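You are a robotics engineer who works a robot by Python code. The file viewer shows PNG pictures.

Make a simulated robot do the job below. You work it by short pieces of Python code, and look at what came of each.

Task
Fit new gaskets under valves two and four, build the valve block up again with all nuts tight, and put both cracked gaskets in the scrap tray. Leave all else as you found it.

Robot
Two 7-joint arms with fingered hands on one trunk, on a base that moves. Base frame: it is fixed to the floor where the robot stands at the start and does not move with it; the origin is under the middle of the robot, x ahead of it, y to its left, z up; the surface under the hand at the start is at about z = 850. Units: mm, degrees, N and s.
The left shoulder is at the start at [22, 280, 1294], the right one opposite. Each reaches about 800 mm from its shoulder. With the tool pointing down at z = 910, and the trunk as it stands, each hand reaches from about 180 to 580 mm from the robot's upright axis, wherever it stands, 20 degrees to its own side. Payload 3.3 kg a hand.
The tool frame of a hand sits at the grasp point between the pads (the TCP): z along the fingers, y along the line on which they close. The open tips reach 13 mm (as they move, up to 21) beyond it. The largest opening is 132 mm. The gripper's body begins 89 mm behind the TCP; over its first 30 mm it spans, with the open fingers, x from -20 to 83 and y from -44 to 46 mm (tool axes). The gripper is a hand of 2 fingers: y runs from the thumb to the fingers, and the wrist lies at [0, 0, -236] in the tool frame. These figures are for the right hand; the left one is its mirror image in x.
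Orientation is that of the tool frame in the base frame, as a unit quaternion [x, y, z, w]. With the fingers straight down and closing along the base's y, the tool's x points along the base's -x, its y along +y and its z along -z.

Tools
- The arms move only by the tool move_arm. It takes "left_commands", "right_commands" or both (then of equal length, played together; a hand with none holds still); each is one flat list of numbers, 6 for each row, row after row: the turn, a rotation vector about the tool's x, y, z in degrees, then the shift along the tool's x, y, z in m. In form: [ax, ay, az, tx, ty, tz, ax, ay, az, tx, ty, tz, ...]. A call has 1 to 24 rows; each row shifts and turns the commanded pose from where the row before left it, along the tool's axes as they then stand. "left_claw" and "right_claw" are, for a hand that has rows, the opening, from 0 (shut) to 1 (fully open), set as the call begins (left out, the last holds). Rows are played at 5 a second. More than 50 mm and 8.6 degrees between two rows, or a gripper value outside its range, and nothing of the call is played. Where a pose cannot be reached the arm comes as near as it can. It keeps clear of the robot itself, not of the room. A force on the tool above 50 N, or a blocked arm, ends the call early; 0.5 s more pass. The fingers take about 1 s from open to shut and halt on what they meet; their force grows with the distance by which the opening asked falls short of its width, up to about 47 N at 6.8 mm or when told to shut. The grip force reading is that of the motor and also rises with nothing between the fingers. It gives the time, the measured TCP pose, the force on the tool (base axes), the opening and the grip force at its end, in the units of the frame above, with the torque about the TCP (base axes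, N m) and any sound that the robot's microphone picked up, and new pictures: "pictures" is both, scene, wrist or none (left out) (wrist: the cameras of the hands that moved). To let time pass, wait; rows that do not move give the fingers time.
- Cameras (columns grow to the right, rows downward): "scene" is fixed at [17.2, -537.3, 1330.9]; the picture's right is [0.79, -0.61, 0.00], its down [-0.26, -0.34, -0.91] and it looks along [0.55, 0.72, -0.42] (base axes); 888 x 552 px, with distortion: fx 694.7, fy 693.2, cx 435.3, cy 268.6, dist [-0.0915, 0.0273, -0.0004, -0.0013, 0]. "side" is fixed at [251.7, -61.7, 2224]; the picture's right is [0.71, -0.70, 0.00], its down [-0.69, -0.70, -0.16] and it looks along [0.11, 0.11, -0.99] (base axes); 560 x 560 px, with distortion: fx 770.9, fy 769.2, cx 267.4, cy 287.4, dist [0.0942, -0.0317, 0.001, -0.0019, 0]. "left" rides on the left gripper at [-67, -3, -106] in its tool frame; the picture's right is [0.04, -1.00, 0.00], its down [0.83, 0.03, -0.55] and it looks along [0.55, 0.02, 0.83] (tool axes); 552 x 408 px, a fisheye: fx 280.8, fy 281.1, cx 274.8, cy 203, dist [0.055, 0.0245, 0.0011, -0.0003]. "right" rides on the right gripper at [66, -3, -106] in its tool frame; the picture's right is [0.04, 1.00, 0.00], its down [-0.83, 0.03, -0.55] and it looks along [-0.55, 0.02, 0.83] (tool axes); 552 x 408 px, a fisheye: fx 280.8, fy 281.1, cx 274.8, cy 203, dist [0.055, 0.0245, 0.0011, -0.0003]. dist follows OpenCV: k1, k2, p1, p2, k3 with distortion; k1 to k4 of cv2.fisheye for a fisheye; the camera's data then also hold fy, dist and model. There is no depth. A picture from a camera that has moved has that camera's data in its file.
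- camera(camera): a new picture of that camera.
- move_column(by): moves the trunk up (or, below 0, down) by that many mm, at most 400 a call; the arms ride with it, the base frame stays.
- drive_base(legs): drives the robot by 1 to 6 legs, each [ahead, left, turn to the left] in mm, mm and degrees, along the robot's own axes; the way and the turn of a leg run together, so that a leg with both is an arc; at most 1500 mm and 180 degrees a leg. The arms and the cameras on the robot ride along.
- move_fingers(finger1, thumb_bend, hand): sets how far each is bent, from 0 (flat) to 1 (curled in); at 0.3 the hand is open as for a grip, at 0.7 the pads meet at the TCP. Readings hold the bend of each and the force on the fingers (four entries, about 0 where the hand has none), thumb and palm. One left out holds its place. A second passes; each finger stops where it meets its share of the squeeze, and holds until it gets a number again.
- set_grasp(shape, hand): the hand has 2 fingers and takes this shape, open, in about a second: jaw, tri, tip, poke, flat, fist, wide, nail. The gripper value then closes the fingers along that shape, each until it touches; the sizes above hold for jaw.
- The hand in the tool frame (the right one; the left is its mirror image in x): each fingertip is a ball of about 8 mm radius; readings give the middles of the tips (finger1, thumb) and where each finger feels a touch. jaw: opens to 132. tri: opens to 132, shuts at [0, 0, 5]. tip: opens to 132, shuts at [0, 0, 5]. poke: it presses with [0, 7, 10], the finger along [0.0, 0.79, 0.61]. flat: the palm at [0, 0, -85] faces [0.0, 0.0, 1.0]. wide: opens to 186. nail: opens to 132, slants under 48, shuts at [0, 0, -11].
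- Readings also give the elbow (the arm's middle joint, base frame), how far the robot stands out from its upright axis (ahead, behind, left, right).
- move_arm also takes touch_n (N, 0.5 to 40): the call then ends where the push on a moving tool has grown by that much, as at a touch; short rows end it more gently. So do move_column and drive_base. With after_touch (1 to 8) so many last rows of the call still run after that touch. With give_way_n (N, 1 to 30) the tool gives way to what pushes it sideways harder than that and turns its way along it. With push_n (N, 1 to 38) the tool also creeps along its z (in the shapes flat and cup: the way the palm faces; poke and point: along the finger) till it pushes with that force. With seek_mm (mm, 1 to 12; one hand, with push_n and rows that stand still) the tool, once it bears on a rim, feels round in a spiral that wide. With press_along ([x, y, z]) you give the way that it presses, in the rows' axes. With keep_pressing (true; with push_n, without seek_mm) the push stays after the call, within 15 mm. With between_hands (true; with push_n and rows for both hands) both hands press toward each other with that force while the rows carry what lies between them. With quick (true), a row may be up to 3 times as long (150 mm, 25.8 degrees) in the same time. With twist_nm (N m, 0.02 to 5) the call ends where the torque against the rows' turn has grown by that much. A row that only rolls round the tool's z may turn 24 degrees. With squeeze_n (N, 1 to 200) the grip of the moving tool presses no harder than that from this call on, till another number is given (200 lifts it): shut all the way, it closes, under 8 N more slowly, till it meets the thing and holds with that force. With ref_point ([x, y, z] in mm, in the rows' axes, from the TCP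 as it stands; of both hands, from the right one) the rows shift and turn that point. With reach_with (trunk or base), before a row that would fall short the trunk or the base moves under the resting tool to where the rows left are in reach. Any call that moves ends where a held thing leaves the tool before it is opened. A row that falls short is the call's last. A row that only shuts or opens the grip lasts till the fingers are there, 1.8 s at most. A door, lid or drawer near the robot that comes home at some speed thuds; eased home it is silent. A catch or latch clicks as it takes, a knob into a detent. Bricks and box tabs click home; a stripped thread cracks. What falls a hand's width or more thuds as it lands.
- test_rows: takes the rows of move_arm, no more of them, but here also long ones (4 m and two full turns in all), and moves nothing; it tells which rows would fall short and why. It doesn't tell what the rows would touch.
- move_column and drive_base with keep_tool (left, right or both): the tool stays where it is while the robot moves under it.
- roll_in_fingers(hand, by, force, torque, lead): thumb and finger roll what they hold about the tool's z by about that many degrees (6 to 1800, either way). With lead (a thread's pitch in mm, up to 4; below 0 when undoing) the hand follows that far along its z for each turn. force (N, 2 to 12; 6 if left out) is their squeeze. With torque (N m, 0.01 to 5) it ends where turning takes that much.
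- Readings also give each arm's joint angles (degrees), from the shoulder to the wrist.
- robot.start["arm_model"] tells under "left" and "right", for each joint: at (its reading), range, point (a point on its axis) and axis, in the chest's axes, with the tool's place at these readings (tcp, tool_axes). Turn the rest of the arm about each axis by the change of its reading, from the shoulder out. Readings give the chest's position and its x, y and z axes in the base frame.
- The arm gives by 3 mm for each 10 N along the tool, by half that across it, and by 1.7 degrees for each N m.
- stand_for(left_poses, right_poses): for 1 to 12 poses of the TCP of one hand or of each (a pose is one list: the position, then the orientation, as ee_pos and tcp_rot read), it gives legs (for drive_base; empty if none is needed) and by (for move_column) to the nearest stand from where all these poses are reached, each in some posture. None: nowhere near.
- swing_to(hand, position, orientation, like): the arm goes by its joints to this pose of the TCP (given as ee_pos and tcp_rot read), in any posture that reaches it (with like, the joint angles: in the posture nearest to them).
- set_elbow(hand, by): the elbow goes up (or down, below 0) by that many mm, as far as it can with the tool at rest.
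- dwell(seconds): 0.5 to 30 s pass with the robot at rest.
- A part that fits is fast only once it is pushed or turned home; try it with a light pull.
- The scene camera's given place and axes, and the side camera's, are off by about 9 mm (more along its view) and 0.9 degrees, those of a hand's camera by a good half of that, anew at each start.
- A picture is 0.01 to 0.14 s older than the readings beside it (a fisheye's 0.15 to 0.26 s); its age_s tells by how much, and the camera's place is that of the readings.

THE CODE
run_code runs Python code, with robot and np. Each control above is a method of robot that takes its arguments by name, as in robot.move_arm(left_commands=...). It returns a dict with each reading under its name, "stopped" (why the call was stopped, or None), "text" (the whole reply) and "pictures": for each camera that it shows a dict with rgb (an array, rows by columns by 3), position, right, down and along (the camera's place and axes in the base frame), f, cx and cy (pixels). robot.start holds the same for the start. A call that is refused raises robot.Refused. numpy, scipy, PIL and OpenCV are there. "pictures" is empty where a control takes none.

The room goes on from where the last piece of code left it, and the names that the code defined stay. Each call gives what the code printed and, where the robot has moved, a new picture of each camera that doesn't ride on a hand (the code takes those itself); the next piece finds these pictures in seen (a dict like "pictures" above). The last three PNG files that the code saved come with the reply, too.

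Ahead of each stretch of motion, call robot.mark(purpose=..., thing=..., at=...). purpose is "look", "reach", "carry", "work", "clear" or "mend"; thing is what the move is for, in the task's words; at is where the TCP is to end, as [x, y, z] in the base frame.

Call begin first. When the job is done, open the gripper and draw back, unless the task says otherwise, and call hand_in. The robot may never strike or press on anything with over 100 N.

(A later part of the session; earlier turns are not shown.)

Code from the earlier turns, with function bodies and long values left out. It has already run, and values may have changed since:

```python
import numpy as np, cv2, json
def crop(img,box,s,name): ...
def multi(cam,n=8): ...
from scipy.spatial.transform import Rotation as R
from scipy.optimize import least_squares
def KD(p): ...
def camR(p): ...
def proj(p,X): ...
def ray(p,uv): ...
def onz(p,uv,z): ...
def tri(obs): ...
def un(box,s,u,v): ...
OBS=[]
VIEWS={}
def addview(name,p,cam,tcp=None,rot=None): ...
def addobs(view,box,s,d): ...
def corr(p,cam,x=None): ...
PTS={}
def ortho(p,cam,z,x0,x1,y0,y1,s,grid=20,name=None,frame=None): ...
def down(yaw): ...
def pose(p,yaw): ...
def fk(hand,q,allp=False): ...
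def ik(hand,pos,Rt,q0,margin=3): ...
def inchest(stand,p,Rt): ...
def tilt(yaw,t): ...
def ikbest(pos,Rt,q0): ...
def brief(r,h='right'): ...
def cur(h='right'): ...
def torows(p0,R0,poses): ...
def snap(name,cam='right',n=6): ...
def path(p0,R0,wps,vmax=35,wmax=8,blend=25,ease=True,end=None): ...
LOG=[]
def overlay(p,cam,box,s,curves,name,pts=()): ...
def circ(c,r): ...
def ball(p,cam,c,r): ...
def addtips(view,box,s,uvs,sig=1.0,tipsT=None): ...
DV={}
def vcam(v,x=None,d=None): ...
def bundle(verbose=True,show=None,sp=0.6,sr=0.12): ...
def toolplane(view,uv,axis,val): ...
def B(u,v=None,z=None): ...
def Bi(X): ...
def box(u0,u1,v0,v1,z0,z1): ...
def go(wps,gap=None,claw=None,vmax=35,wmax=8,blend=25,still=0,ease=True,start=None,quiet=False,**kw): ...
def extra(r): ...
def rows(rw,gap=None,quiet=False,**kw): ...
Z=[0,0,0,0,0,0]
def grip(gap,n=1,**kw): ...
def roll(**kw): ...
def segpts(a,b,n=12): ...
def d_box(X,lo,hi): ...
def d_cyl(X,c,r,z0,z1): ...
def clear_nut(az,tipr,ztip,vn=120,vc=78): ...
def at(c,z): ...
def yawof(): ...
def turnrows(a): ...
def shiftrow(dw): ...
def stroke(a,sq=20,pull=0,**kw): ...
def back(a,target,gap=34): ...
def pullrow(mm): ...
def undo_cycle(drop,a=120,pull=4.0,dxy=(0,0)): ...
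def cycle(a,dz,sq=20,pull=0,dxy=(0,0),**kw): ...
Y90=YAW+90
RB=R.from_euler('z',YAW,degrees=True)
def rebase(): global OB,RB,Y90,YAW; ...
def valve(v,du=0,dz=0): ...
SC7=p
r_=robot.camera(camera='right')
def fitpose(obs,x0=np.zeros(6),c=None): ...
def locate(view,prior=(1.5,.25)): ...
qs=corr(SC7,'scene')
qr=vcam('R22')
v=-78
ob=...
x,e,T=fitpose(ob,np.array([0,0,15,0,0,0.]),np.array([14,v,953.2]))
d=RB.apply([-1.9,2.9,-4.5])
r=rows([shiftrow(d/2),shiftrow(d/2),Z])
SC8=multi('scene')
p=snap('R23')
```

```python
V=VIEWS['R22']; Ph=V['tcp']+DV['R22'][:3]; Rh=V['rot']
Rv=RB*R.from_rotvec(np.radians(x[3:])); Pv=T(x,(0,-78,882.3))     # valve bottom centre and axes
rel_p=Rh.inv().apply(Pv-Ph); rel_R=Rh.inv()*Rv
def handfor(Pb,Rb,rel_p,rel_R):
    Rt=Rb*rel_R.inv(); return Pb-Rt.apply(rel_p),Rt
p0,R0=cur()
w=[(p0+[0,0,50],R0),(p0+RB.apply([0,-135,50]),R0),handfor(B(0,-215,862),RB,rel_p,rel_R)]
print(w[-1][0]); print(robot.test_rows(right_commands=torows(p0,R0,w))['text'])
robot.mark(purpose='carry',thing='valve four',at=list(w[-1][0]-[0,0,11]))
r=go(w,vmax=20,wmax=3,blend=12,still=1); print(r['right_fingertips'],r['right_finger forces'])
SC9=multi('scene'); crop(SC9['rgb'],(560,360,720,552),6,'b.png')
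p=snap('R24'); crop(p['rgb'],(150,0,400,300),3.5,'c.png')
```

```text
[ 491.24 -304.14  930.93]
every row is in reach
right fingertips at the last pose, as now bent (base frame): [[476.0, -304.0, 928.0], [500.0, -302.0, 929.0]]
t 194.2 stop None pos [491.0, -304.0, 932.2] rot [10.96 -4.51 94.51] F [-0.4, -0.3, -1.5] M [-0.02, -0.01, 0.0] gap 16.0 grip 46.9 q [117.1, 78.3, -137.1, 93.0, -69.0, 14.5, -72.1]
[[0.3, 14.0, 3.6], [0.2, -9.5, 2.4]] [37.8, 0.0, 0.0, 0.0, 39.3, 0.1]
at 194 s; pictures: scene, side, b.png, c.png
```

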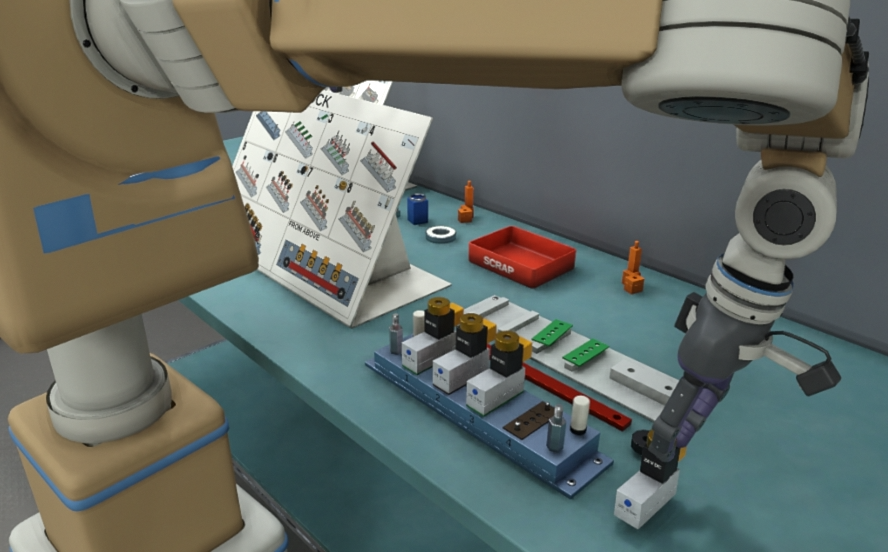

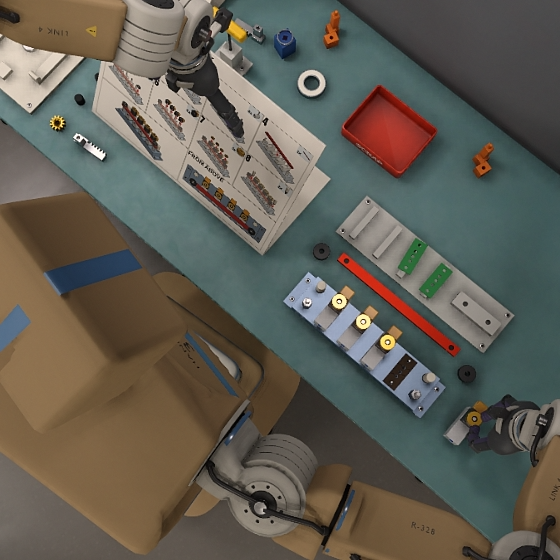

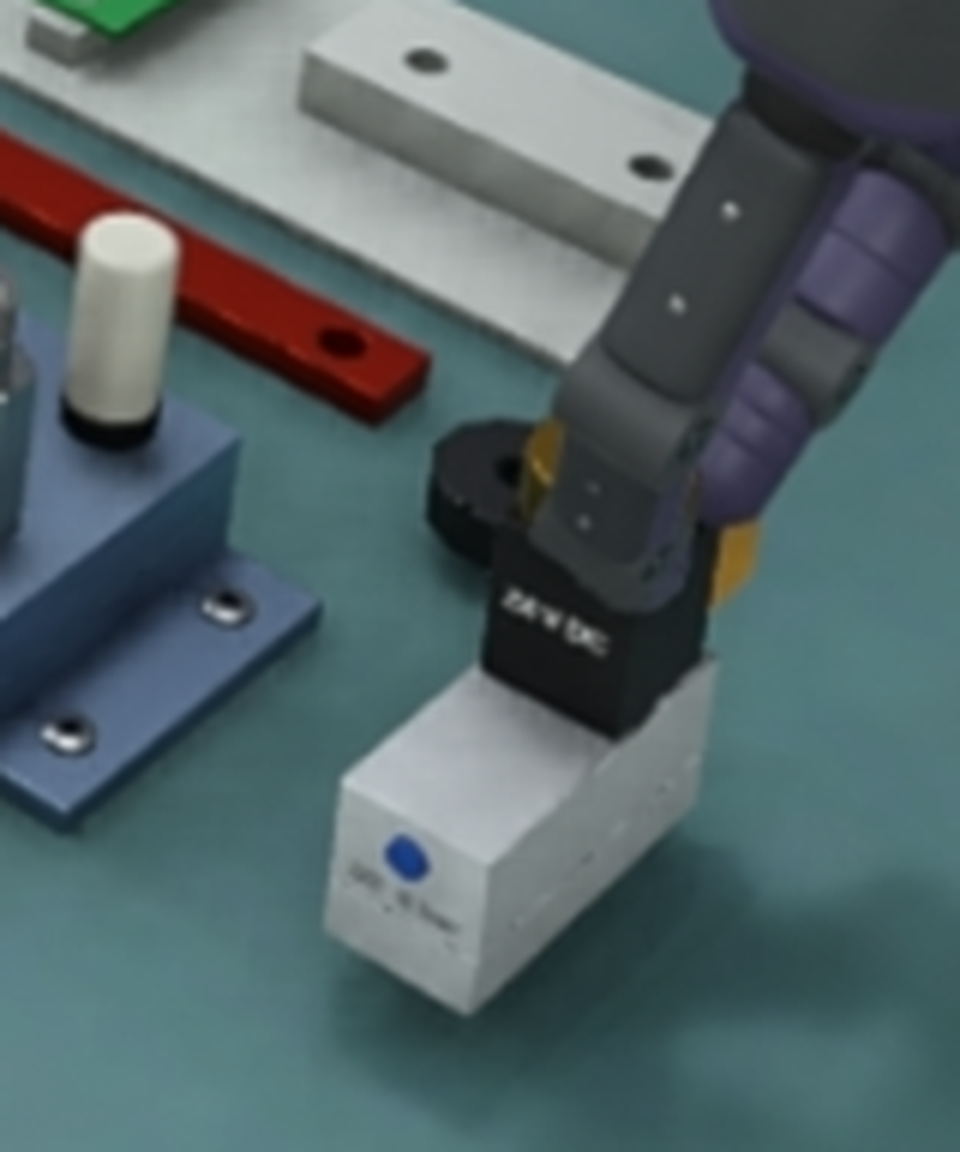

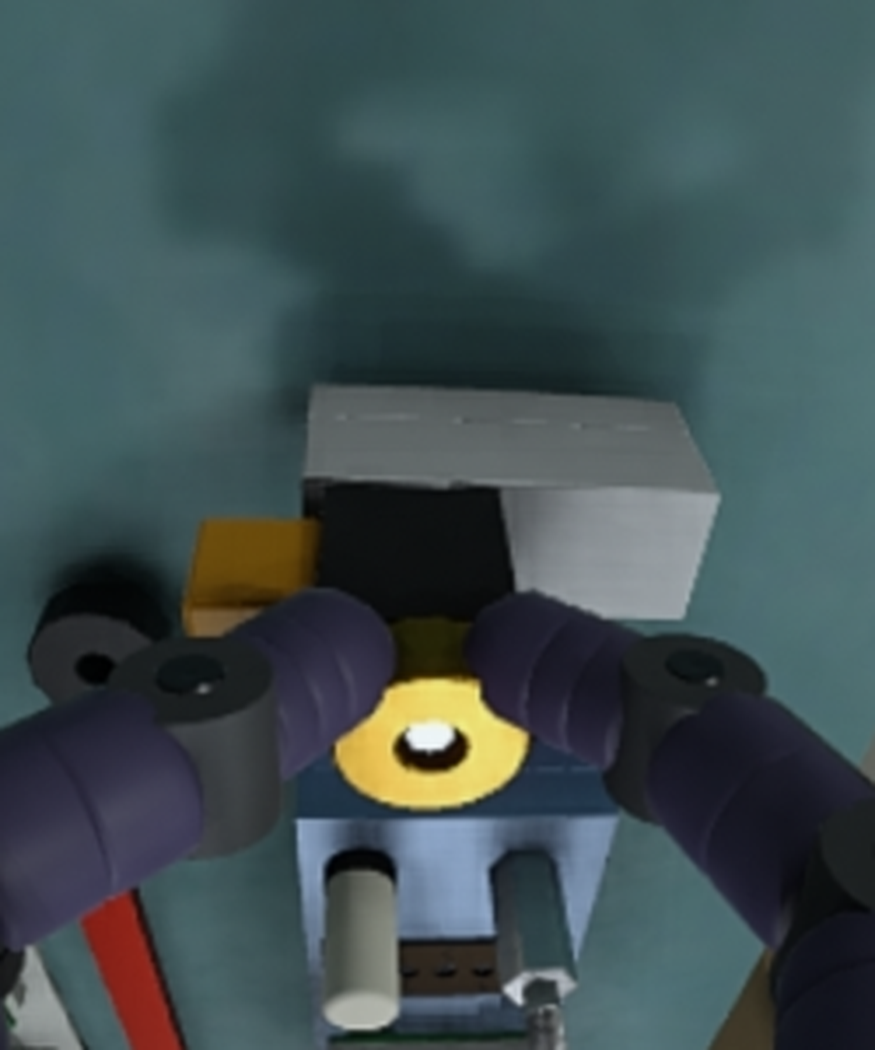

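```python
p0,R0=cur()
r=go([(p0-[0,0,18],R0)],vmax=4,ease=False,touch_n=2.5)
robot.mark(purpose='clear',thing='valve four',at=list(p0+[0,0,40]))
r=grip(36,n=2)
SC10=multi('scene'); crop(SC10['rgb'],(560,360,720,552),5,'b.png')
crop(SC10['rgb'],(485,380,595,460),12,'a.png')
SD10=multi('side'); crop(SD10['rgb'],(370,340,450,420),12,'c.png')
```

```text
t 195.7 stop stopped in row 5 (right hand): the force on the tool changed by as much as was asked; the commanded pose now lies on the row's line, as far along as the tool got pos [491.1, -303.2, 919.0] rot [11.08 -4.9  94.33] F [0.7, -0.1, -1.0] M [-0.03, 0.02, 0.03] gap 16.0 grip 47.3 q [111.7, 78.8, -131.9, 91.9, -69.1, 14.0, -73.0]
   > stopped in row 5 (right hand): the force on the tool changed by as much as was asked; the commanded pose now lies on the row's line, as far along as the tool got
t 197.2 stop None pos [491.1, -302.5, 920.5] rot [10.96 -5.16 94.49] F [-1.1, 0.5, 3.5] M [0.01, -0.07, -0.03] gap 38.0 grip 0.2 q [111.9, 79.0, -131.8, 92.3, -69.1, 13.8, -72.8]
   tips [[-0.3, 25.8, 5.2], [-0.3, -27.1, 4.1]] [0.0, 0.1, 0.0, 0.0, 3.4, 0.0]
at 197 s; pictures: scene, side, b.png, a.png, c.png
```

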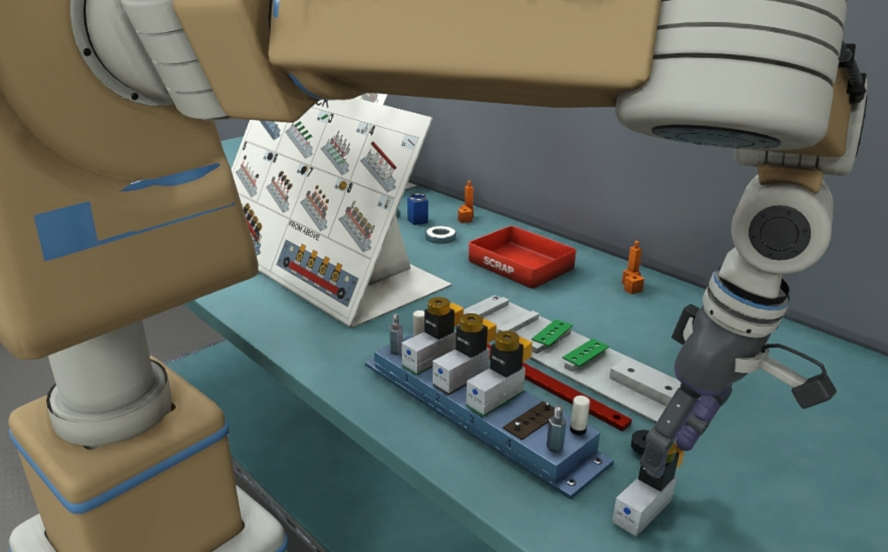

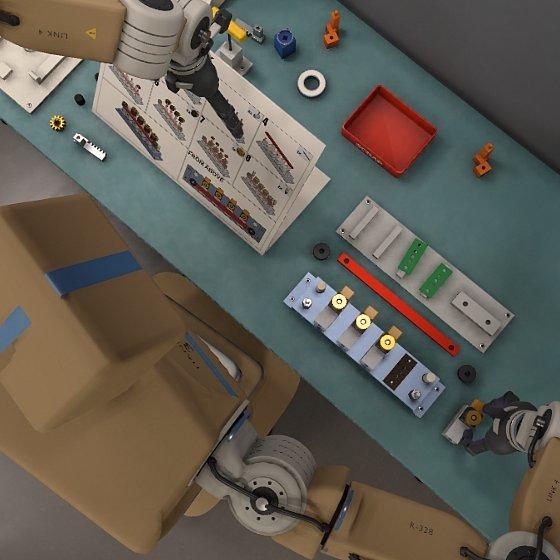

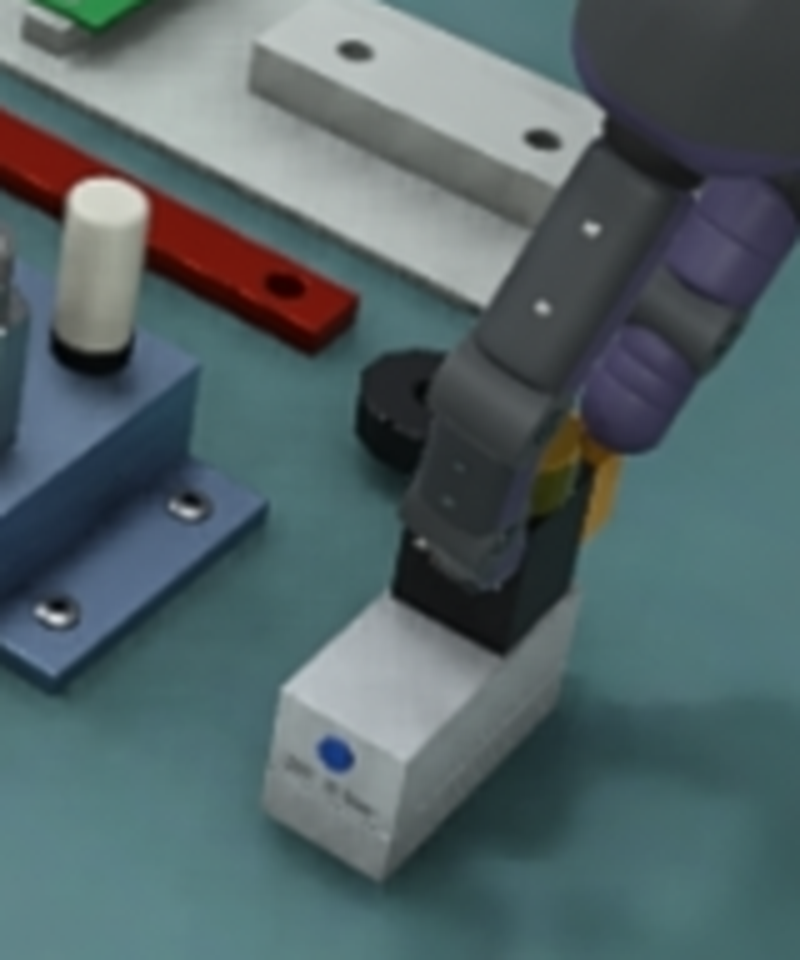

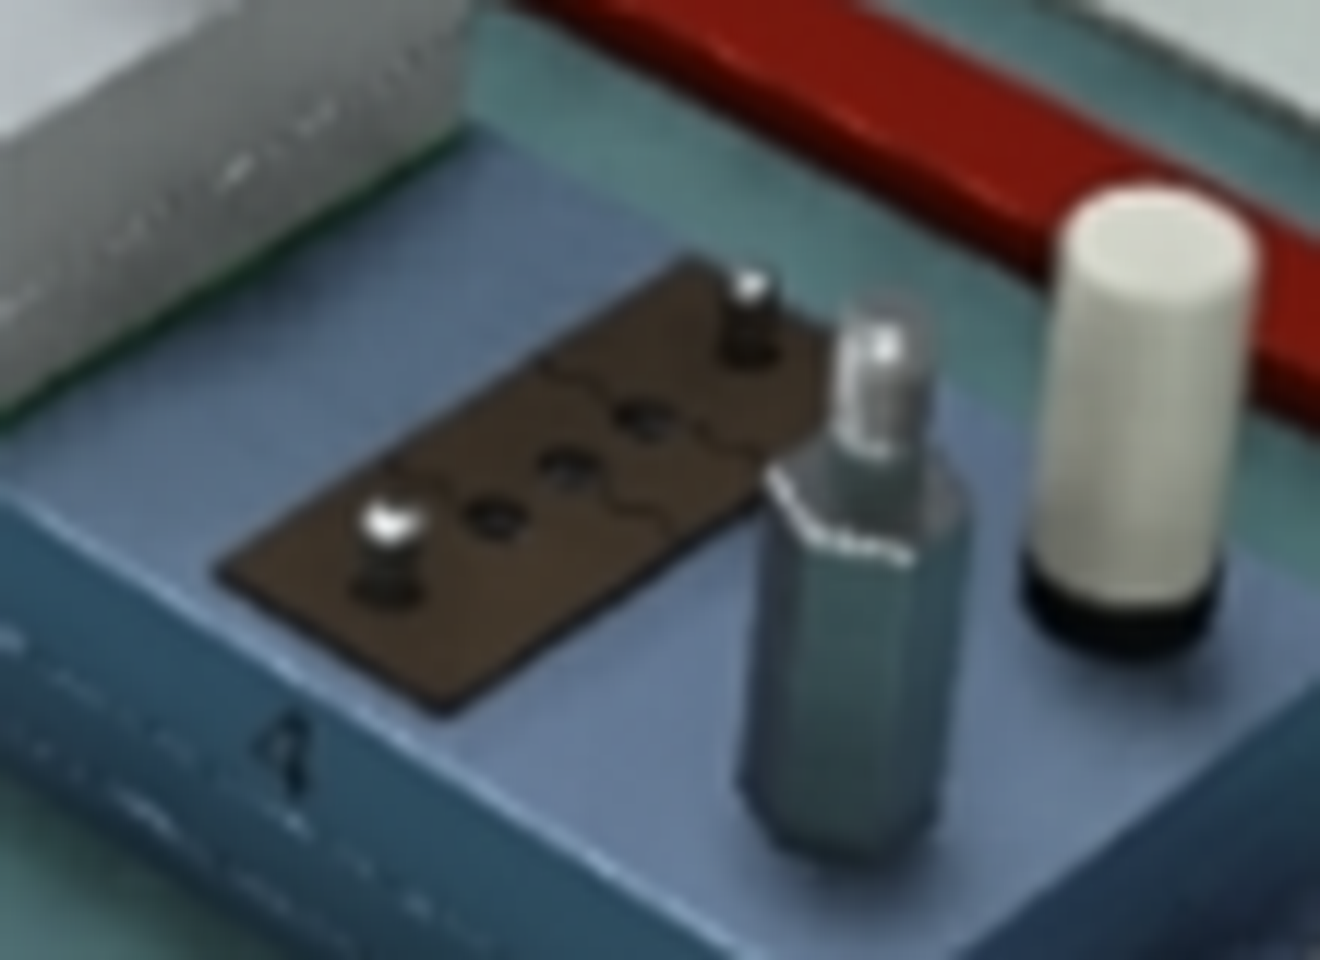

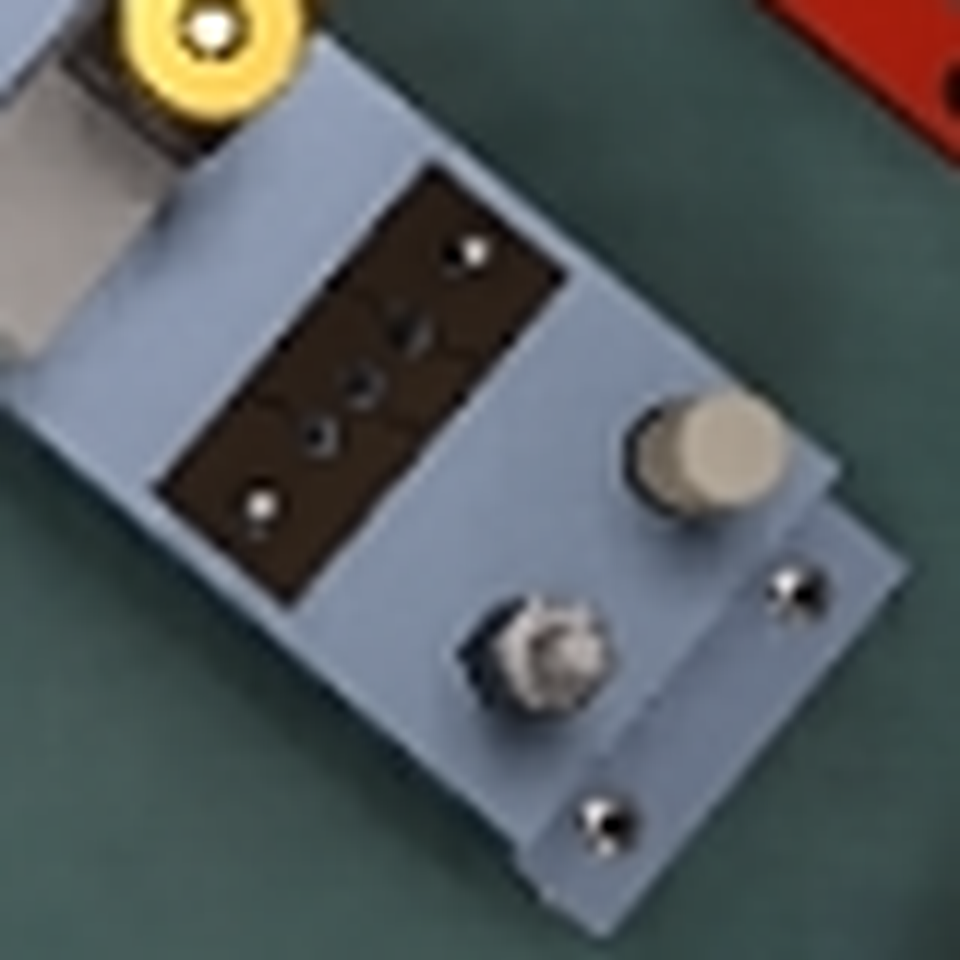

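```python
for r_ in LOG[:60]:
    if r_['right_finger_force']>5:
        t_=np.array(r_['right_fingertips']); print((round(r_['right_finger_force']),round(t_[0,1]-t_[1,1],1),r_['right_finger_gap']),end=' ')
print()
p0,R0=cur()
r=go([(p0+R0.apply([0,0,-22]),R0)],vmax=12,ease=False)
robot.mark(purpose='reach',thing='cracked gasket of valve four',at=list(B(0,-78,888)))
r=go([(B(5,-200,975),down(Y90)),(B(0,-78,975),down(Y90)),(B(0,-78,912),down(Y90))],gap=76,vmax=32,blend=28,still=1)
print(r['right_fingertips'])
p=snap('R25'); crop(p['rgb'],(0,0,552,408),2.5,'a.png')
SC11=multi('scene'); crop(SC11['rgb'],(480,330,720,552),5,'b.png')
```

```text
(47, np.float64(38.4), 25.2) (47, np.float64(38.1), 25.2) (47, np.float64(38.1), 25.2) (47, np.float64(38.1), 25.2) (48, np.float64(38.1), 25.2) (19, np.float64(38.8), 24.3) (20, np.float64(38.6), 24.3) (20, np.float64(38.2), 25.2) (20, np.float64(38.7), 25.7) (20, np.float64(38.7), 24.1) (20, np.float64(38.7), 23.8) (21, np.float64(40.0), 24.6) (20, np.float64(38.3), 24.0) (20, np.float64(39.4), 23.9) (21, np.float64(39.1), 24.8) (19, np.float64(39.5), 25.8) (20, np.float64(39.8), 26.1) (20, np.float64(39.7), 26.4) (19, np.float64(39.7), 26.4) (20, np.float64(38.7), 26.7) (25, np.float64(39.6), 24.5) (20, np.float64(39.7), 25.0) (20, np.float64(38.8), 24.6) (20, np.float64(40.1), 24.1) (20, np.float64(39.4), 24.2) (20, np.float64(38.7), 25.1) (20, np.float64(38.4), 26.2) (20, np.float64(39.4), 26.0) (20, np.float64(39.3), 26.8) (20, np.float64(39.7), 23.5) (20, np.float64(40.0), 24.6) 
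t 198.2 stop None pos [492.5, -306.7, 940.5] rot [11.09 -5.16 94.41] F [-0.3, -0.2, 0.7] M [-0.01, 0.01, -0.02] gap 37.7 grip 0.0 q [115.3, 79.9, -130.0, 92.2, -74.5, 14.3, -74.0]
t 200.4 stop None pos [463.7, -157.3, 912.0] rot [-0.13  0.39 94.62] F [0.1, -0.5, -0.4] M [0.03, 0.0, 0.0] gap 74.7 grip 0.1 q [102.3, 60.4, -125.3, 125.4, -66.4, -9.5, -24.0]
[[-0.5, 46.3, 4.4], [-0.3, -46.3, 4.0]]
at 200 s; pictures: scene, side, a.png, b.png
```

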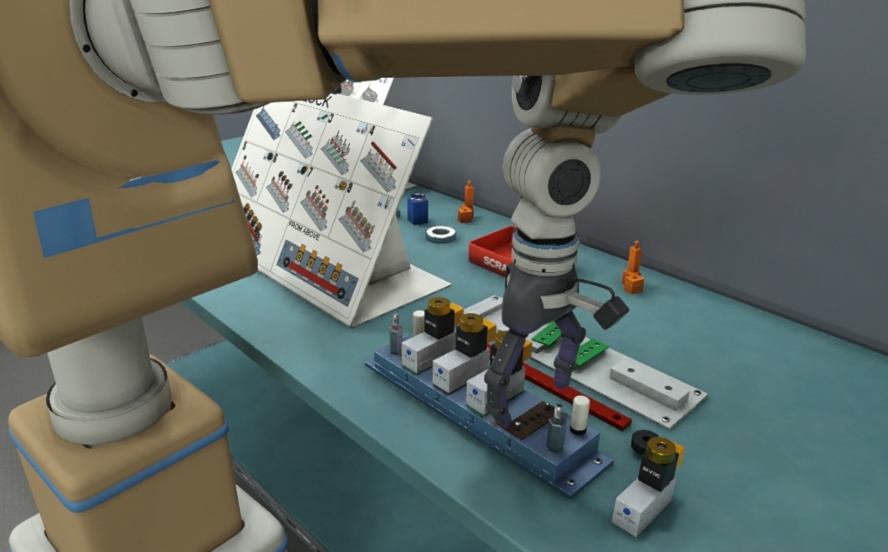

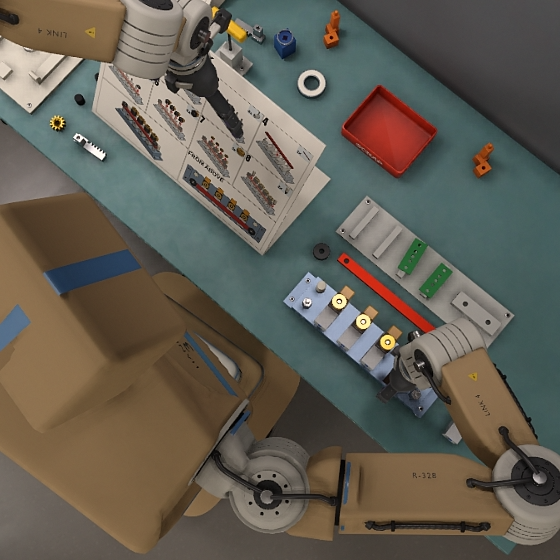

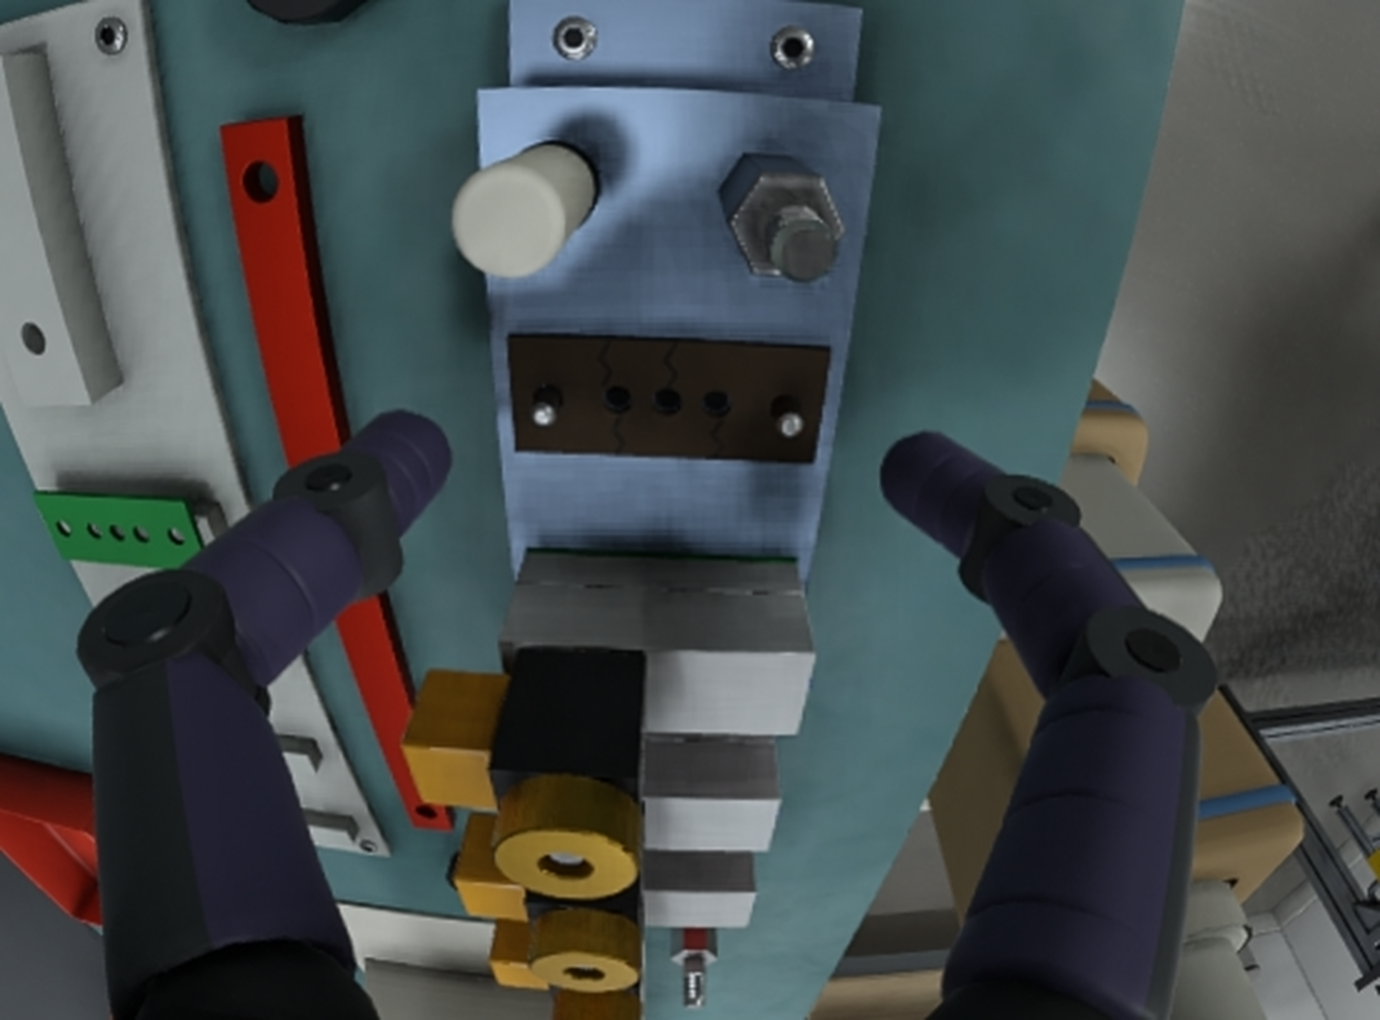

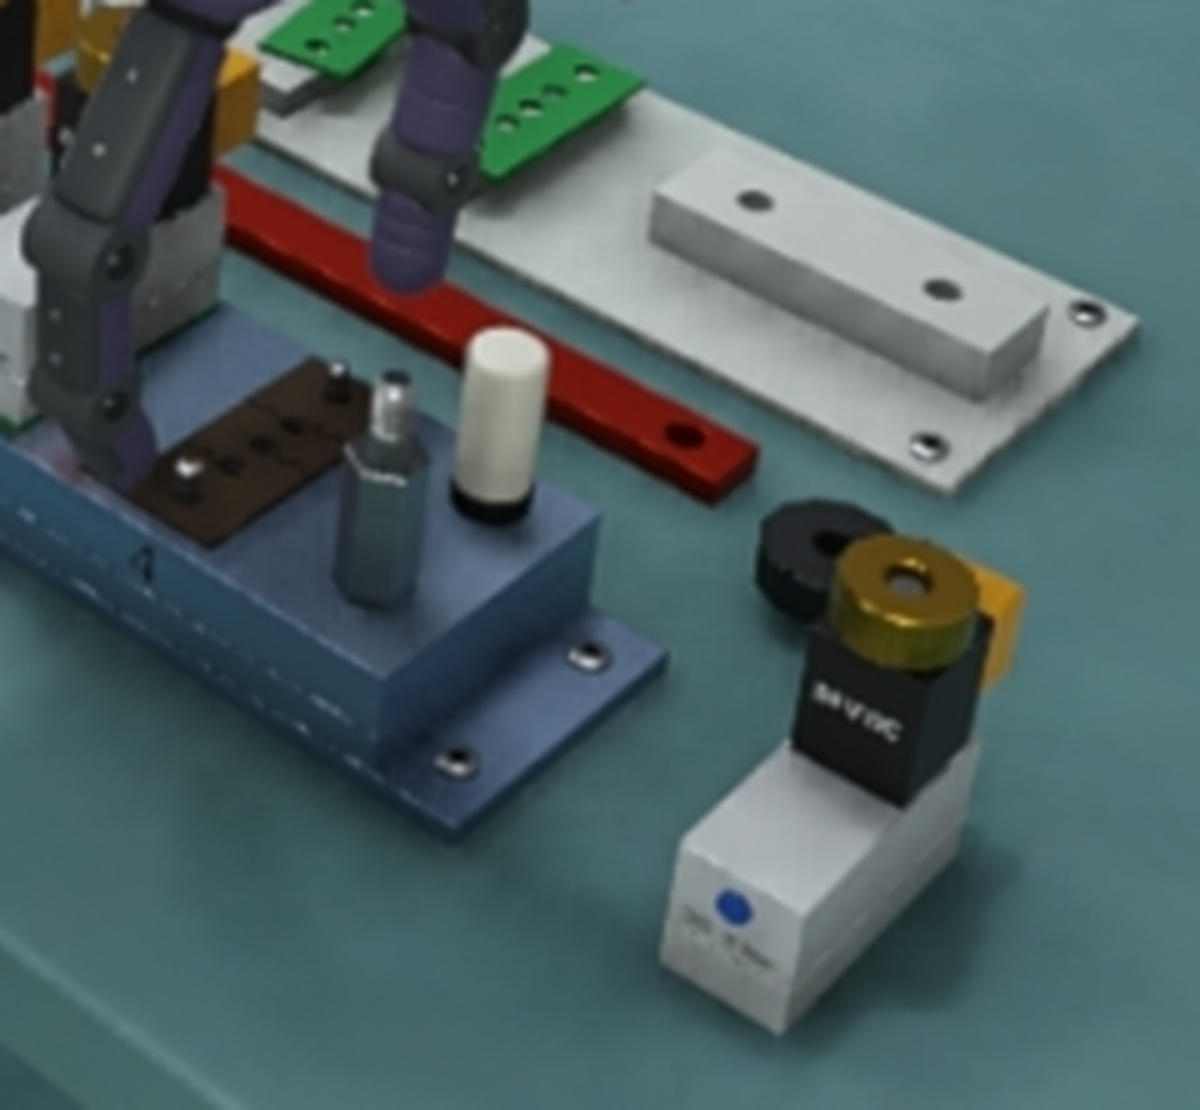

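```python
addobs('R25',(0,0),2.5,dict(bRr=(574,37),bRf=(793,47),pRf=(863,9),kRr=(478,88),kRf=(882,106),sR=(509,221),stR=(804,249),tRf=(110,35),hL=(33,338),gB0=(176,535),gB1=(140,534),gB2=(118,532),gB3=(94,530),gB4=(64,528),c3=(568,864),c2=(584,972),stL=(693,1003),tLf=(367,845),
   p4r=(544,414),p4f=(790,425),o4a=(508,335),o4b=(830,347),o4c=(814,464),o4d=(517,451)))
addview('scene10',SC10,'scene'); addobs('scene10',(485,380),12,dict(p4f=(392,516),p4r=(751,281),o4c=(213,568),o4b=(443,706),o4d=(690,252)))
addview('side10',SD10,'side'); addobs('side10',(370,340),12,dict(p4f=(261,504),p4r=(474,251),o4c=(152,487),o4b=(290,608),o4d=(433,158),o4a=(572,274)))
bundle(show=[],sp=0.9,sr=0.15); rebase()
for k in ['p4f','p4r','o4a','o4b','o4c','o4d','kRr','kRf','stR','c3','gB0','gB4','gA0','gA4']: print(k,Bi(PTS[k]).round(1))
print(Bi(VIEWS['R25']['tcp']+DV['R25'][:3]))
crop(VIEWS['R25']['p']['rgb'],(180,120,360,230),7,'a.png')
```

```text
scene [10.66  0.91  1.92 -0.59  0.99  0.17]
side [ 0.39 -5.99  1.56  0.29 -0.42 -0.06]
left [ 5.08 -0.06 -4.3  -0.05  0.07 -0.3 ]
right [ 3.44  1.96  9.15  0.11  0.04 -0.28]
scene rms 0.43 None [('tRr', array([ 0.2, -2.7]))]
side rms 0.22 None []
L0 rms 0.21 [ 0.19 -1.34 -1.23  0.16 -0.07  0.04] []
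R0 rms 0.29 [ 2.98 -0.01  0.57 -0.12  0.1   0.16] []
R1 rms 0.29 [ 0.02  1.   -0.05  0.06  0.06  0.04] []
L1 rms 0.51 [ 0.06 -0.03  0.46 -0.01  0.03  0.03] [('bLf', array([-0.5, -1.1]))]
R2 rms 0.4 [ 1.17  0.22  0.25 -0.11  0.15  0.13] [('sL', array([ 1.9, -0.9]))]
R3 rms 0.12 [ 0.21  0.56  0.16  0.06 -0.11  0.02] []
R5 rms 0.22 [-0.11 -0.7  -0.51  0.06  0.01  0.11] []
R6 rms 0.3 [-0.72 -0.56 -2.4   0.03 -0.03 -0.28] []
R8 rms 0.15 [ 0.45  1.08  2.01 -0.04  0.01  0.06] []
scene4 rms 0.13 None []
R10 rms 0.31 [ 0.16 -1.03 -0.78 -0.09 -0.13 -0.08] []
R12 rms 0.3 [-0.08 -0.09 -0.22 -0.04  0.07 -0.09] []
R14 rms 0.28 [-0.1   0.6   0.55 -0.17 -0.09 -0.03] []
R19 rms 0.19 [ 0.25 -0.28  0.68  0.06  0.02  0.04] []
R20 rms 0.21 [-0.16  0.48  0.23  0.01  0.02  0.  ] []
scene6 rms 0.31 None []
R21 rms 0.13 [-0.97 -1.11 -0.59 -0.02 -0.03  0.  ] []
R22 rms 0.21 [-1.16 -0.36 -0.44 -0.05  0.01  0.06] []
R25 rms 0.27 [-0.11  0.57  0.52  0.11 -0.06 -0.07] [('stL', array([0.3, 1.2]))]
scene10 rms 0.22 None []
side10 rms 0.13 None []
known [[-0.3, 0.1], [-1.4, 0.5], [2.8, -2.7], [3.4, -3.9]]
4.618750454333764 [457.52 -80.35   0.  ]
p4f [-24.  -77.9 890.6]
p4r [ 23.6 -78.1 890.6]
o4a [ 31.6 -91.3 882.8]
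o4b [-31.5 -91.2 882.2]
o4c [-31.7 -65.1 882.5]
o4d [ 31.4 -65.7 883.2]
kRr [  35.9 -137.6  879.5]
kRf [ -35.7 -137.5  880.9]
stR [ -15.7 -120.1  930.4]
c3 [ 13.8 -26.3 953.2]
gB0 [145.6 -25.3 866.7]
gB4 [193.3 -25.4 867. ]
gA0 [153.3  29.8 866.9]
gA4 [201.2  36.9 866.9]
[ -0.1  -76.63 912.52]
at 200 s; pictures: a.png
```

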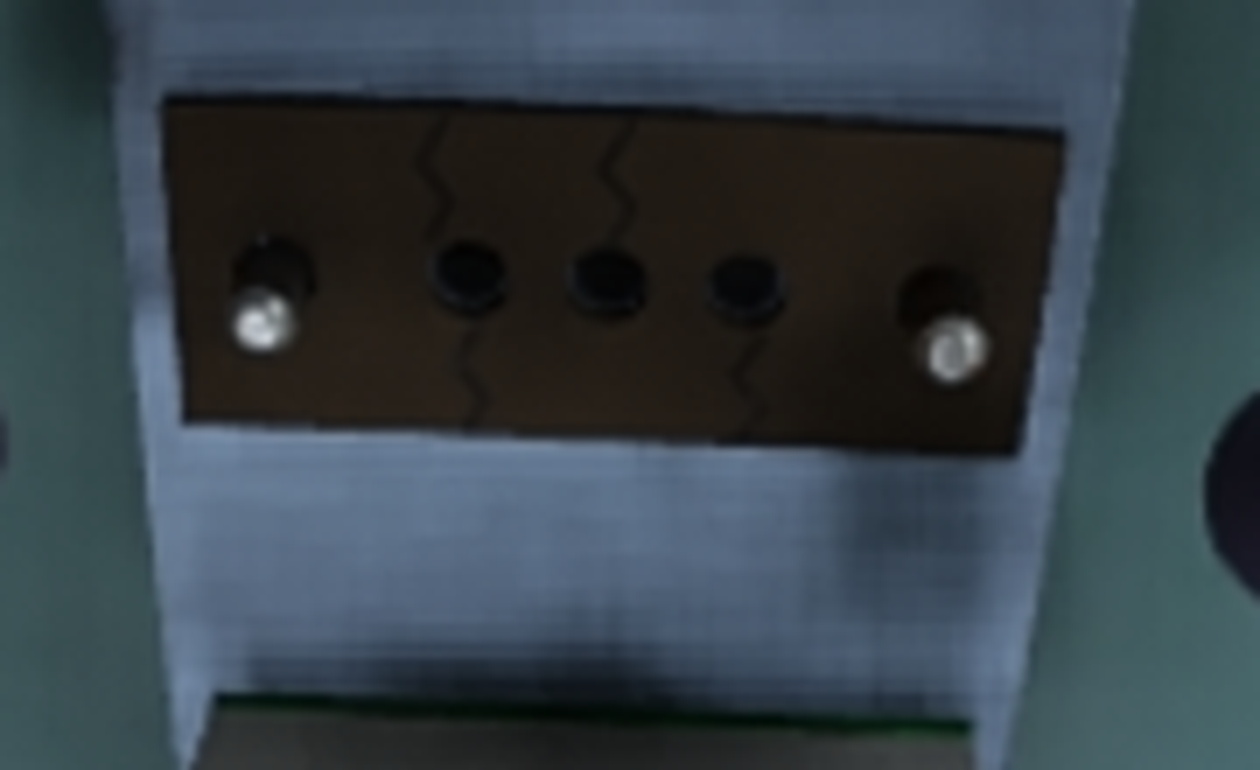

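```python
r=go([(B(0,-78,888.5)-DV['R25'][:3],down(Y90))],vmax=9,still=1)
r=grip(0,n=2,squeeze_n=25)
print(Bi(cur()[0]+DV['R25'][:3]))
p=snap('R26'); crop(p['rgb'],(130,120,410,260),5,'a.png')
p=multi('scene'); crop(p['rgb'],(470,360,600,460),9,'b.png')
```

```text
t 201.4 stop None pos [463.4, -159.2, 887.3] rot [-0.   -0.13 94.62] F [-0.2, -0.7, 0.7] M [0.0, -0.04, -0.03] gap 74.7 grip 0.1 q [97.5, 60.7, -124.7, 122.9, -63.6, -12.3, -26.9]
t 202.9 stop None pos [463.7, -158.3, 890.6] rot [-0.   -0.13 94.62] F [-1.0, 0.9, 10.1] M [-0.02, 0.14, -0.02] gap 53.4 grip 24.8 q [98.0, 61.0, -124.5, 123.0, -64.0, -11.7, -27.0]
   tips [[-0.6, 35.0, 3.7], [0.0, -33.4, 4.1]] [25.7, 0.1, 0.0, 0.0, 24.4, 0.0]
[ -0.18 -77.63 891.12]
at 203 s; pictures: scene, side, a.png, b.png
```

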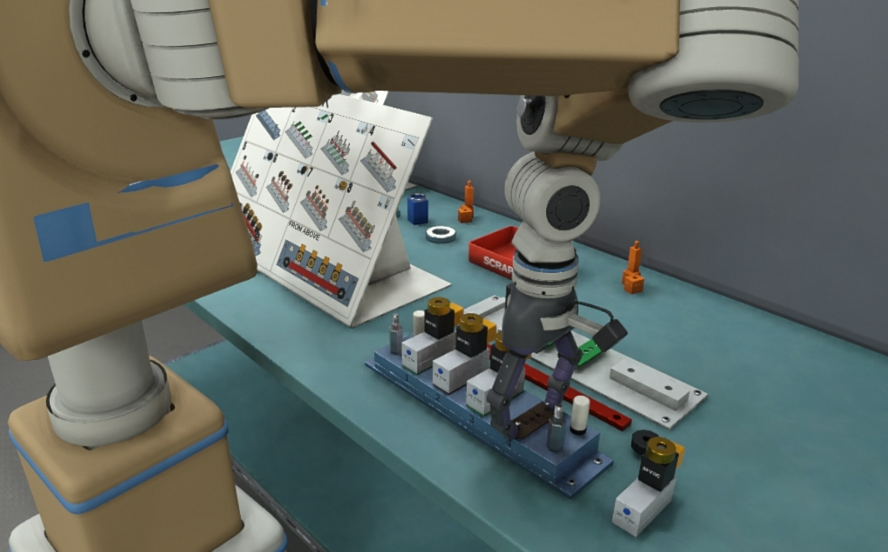

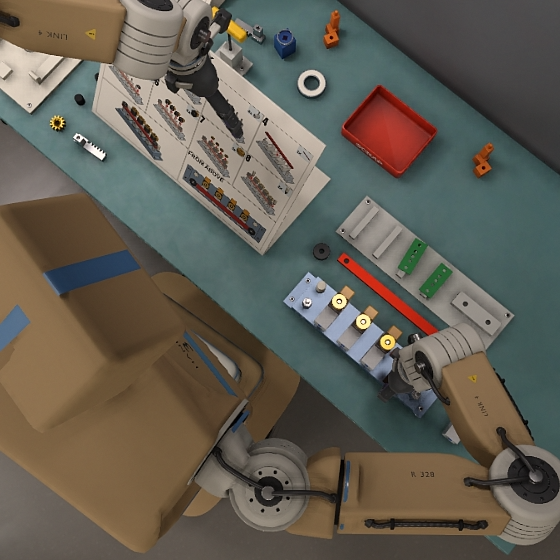

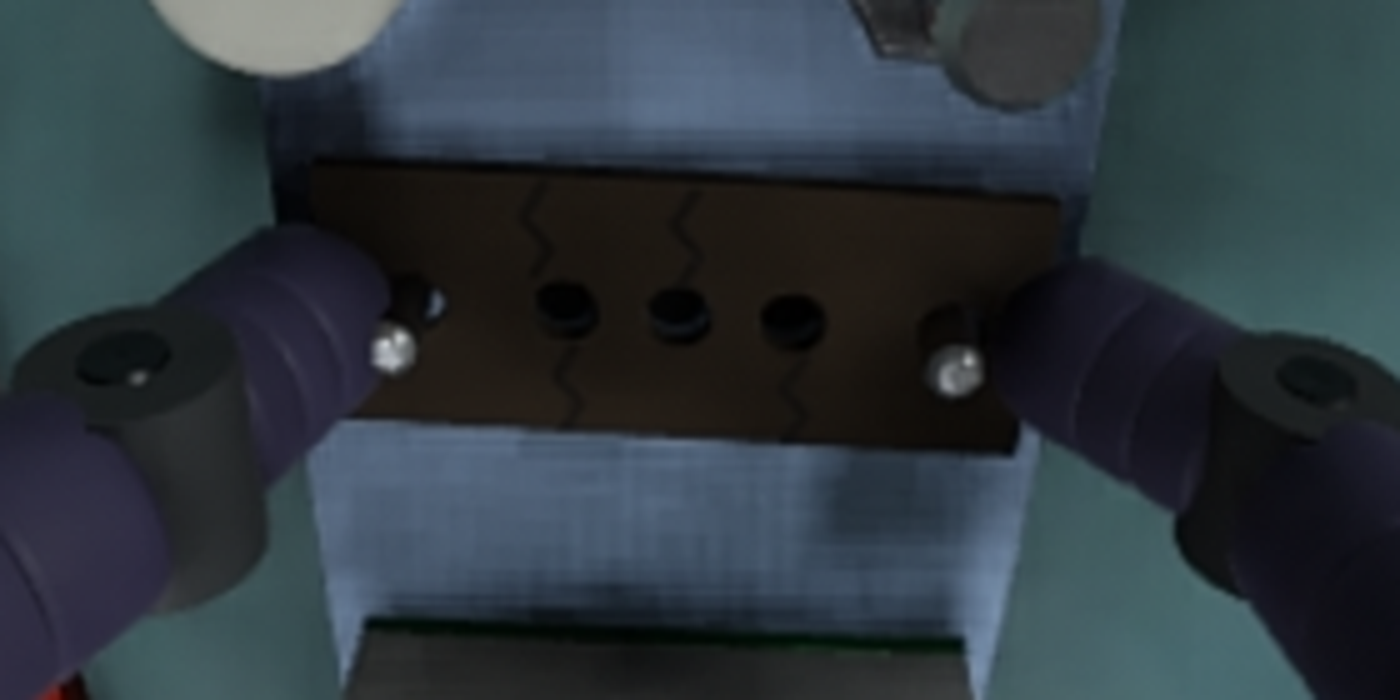

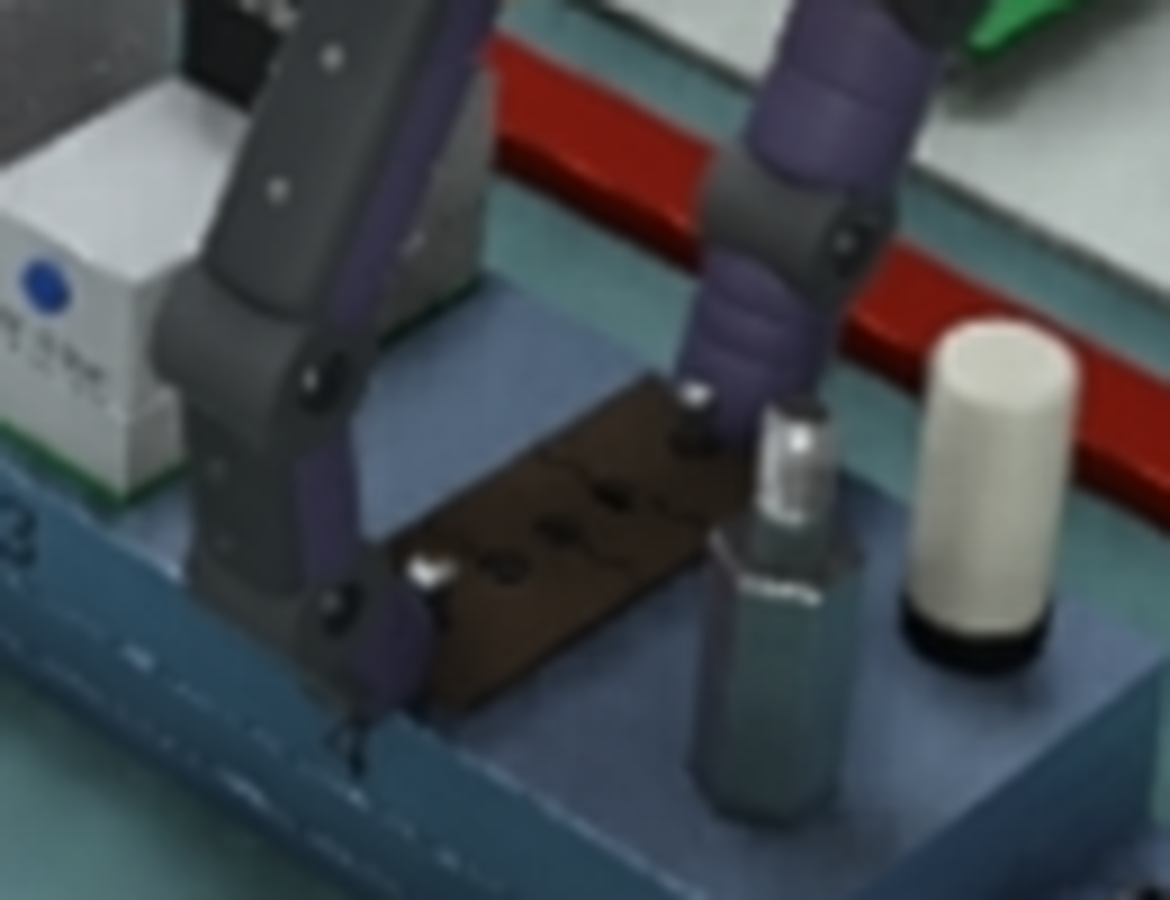

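```python
robot.mark(purpose='carry',thing='cracked gasket of valve four',at=[752,140,875])
r=rows([pullrow(3),pullrow(4),pullrow(5),pullrow(6),Z],touch_n=25); print(r['right_fingertips'],r['right_finger forces'])
p=snap('R27'); crop(p['rgb'],(130,120,410,260),5,'a.png')
p=multi('scene'); crop(p['rgb'],(470,360,600,460),9,'b.png')
```

```text
t 204.7 stop stopped in row 5 (right hand): the held thing left the tool; the commanded pose is now the measured one pos [461.9, -159.8, 905.0] rot [-0.   -0.13 94.62] F [0.0, 0.4, -0.2] M [0.02, -0.02, 0.0] gap 6.7 grip 0.1 q [100.6, 62.1, -123.6, 125.4, -66.8, -10.3, -25.4]
   > stopped in row 5 (right hand): the held thing left the tool; the commanded pose is now the measured one
[[0.0, 9.8, 4.9], [0.3, -12.6, 5.2]] [0.1, 0.0, 0.0, 0.0, 0.0, 0.0]
at 205 s; pictures: scene, side, a.png, b.png
```

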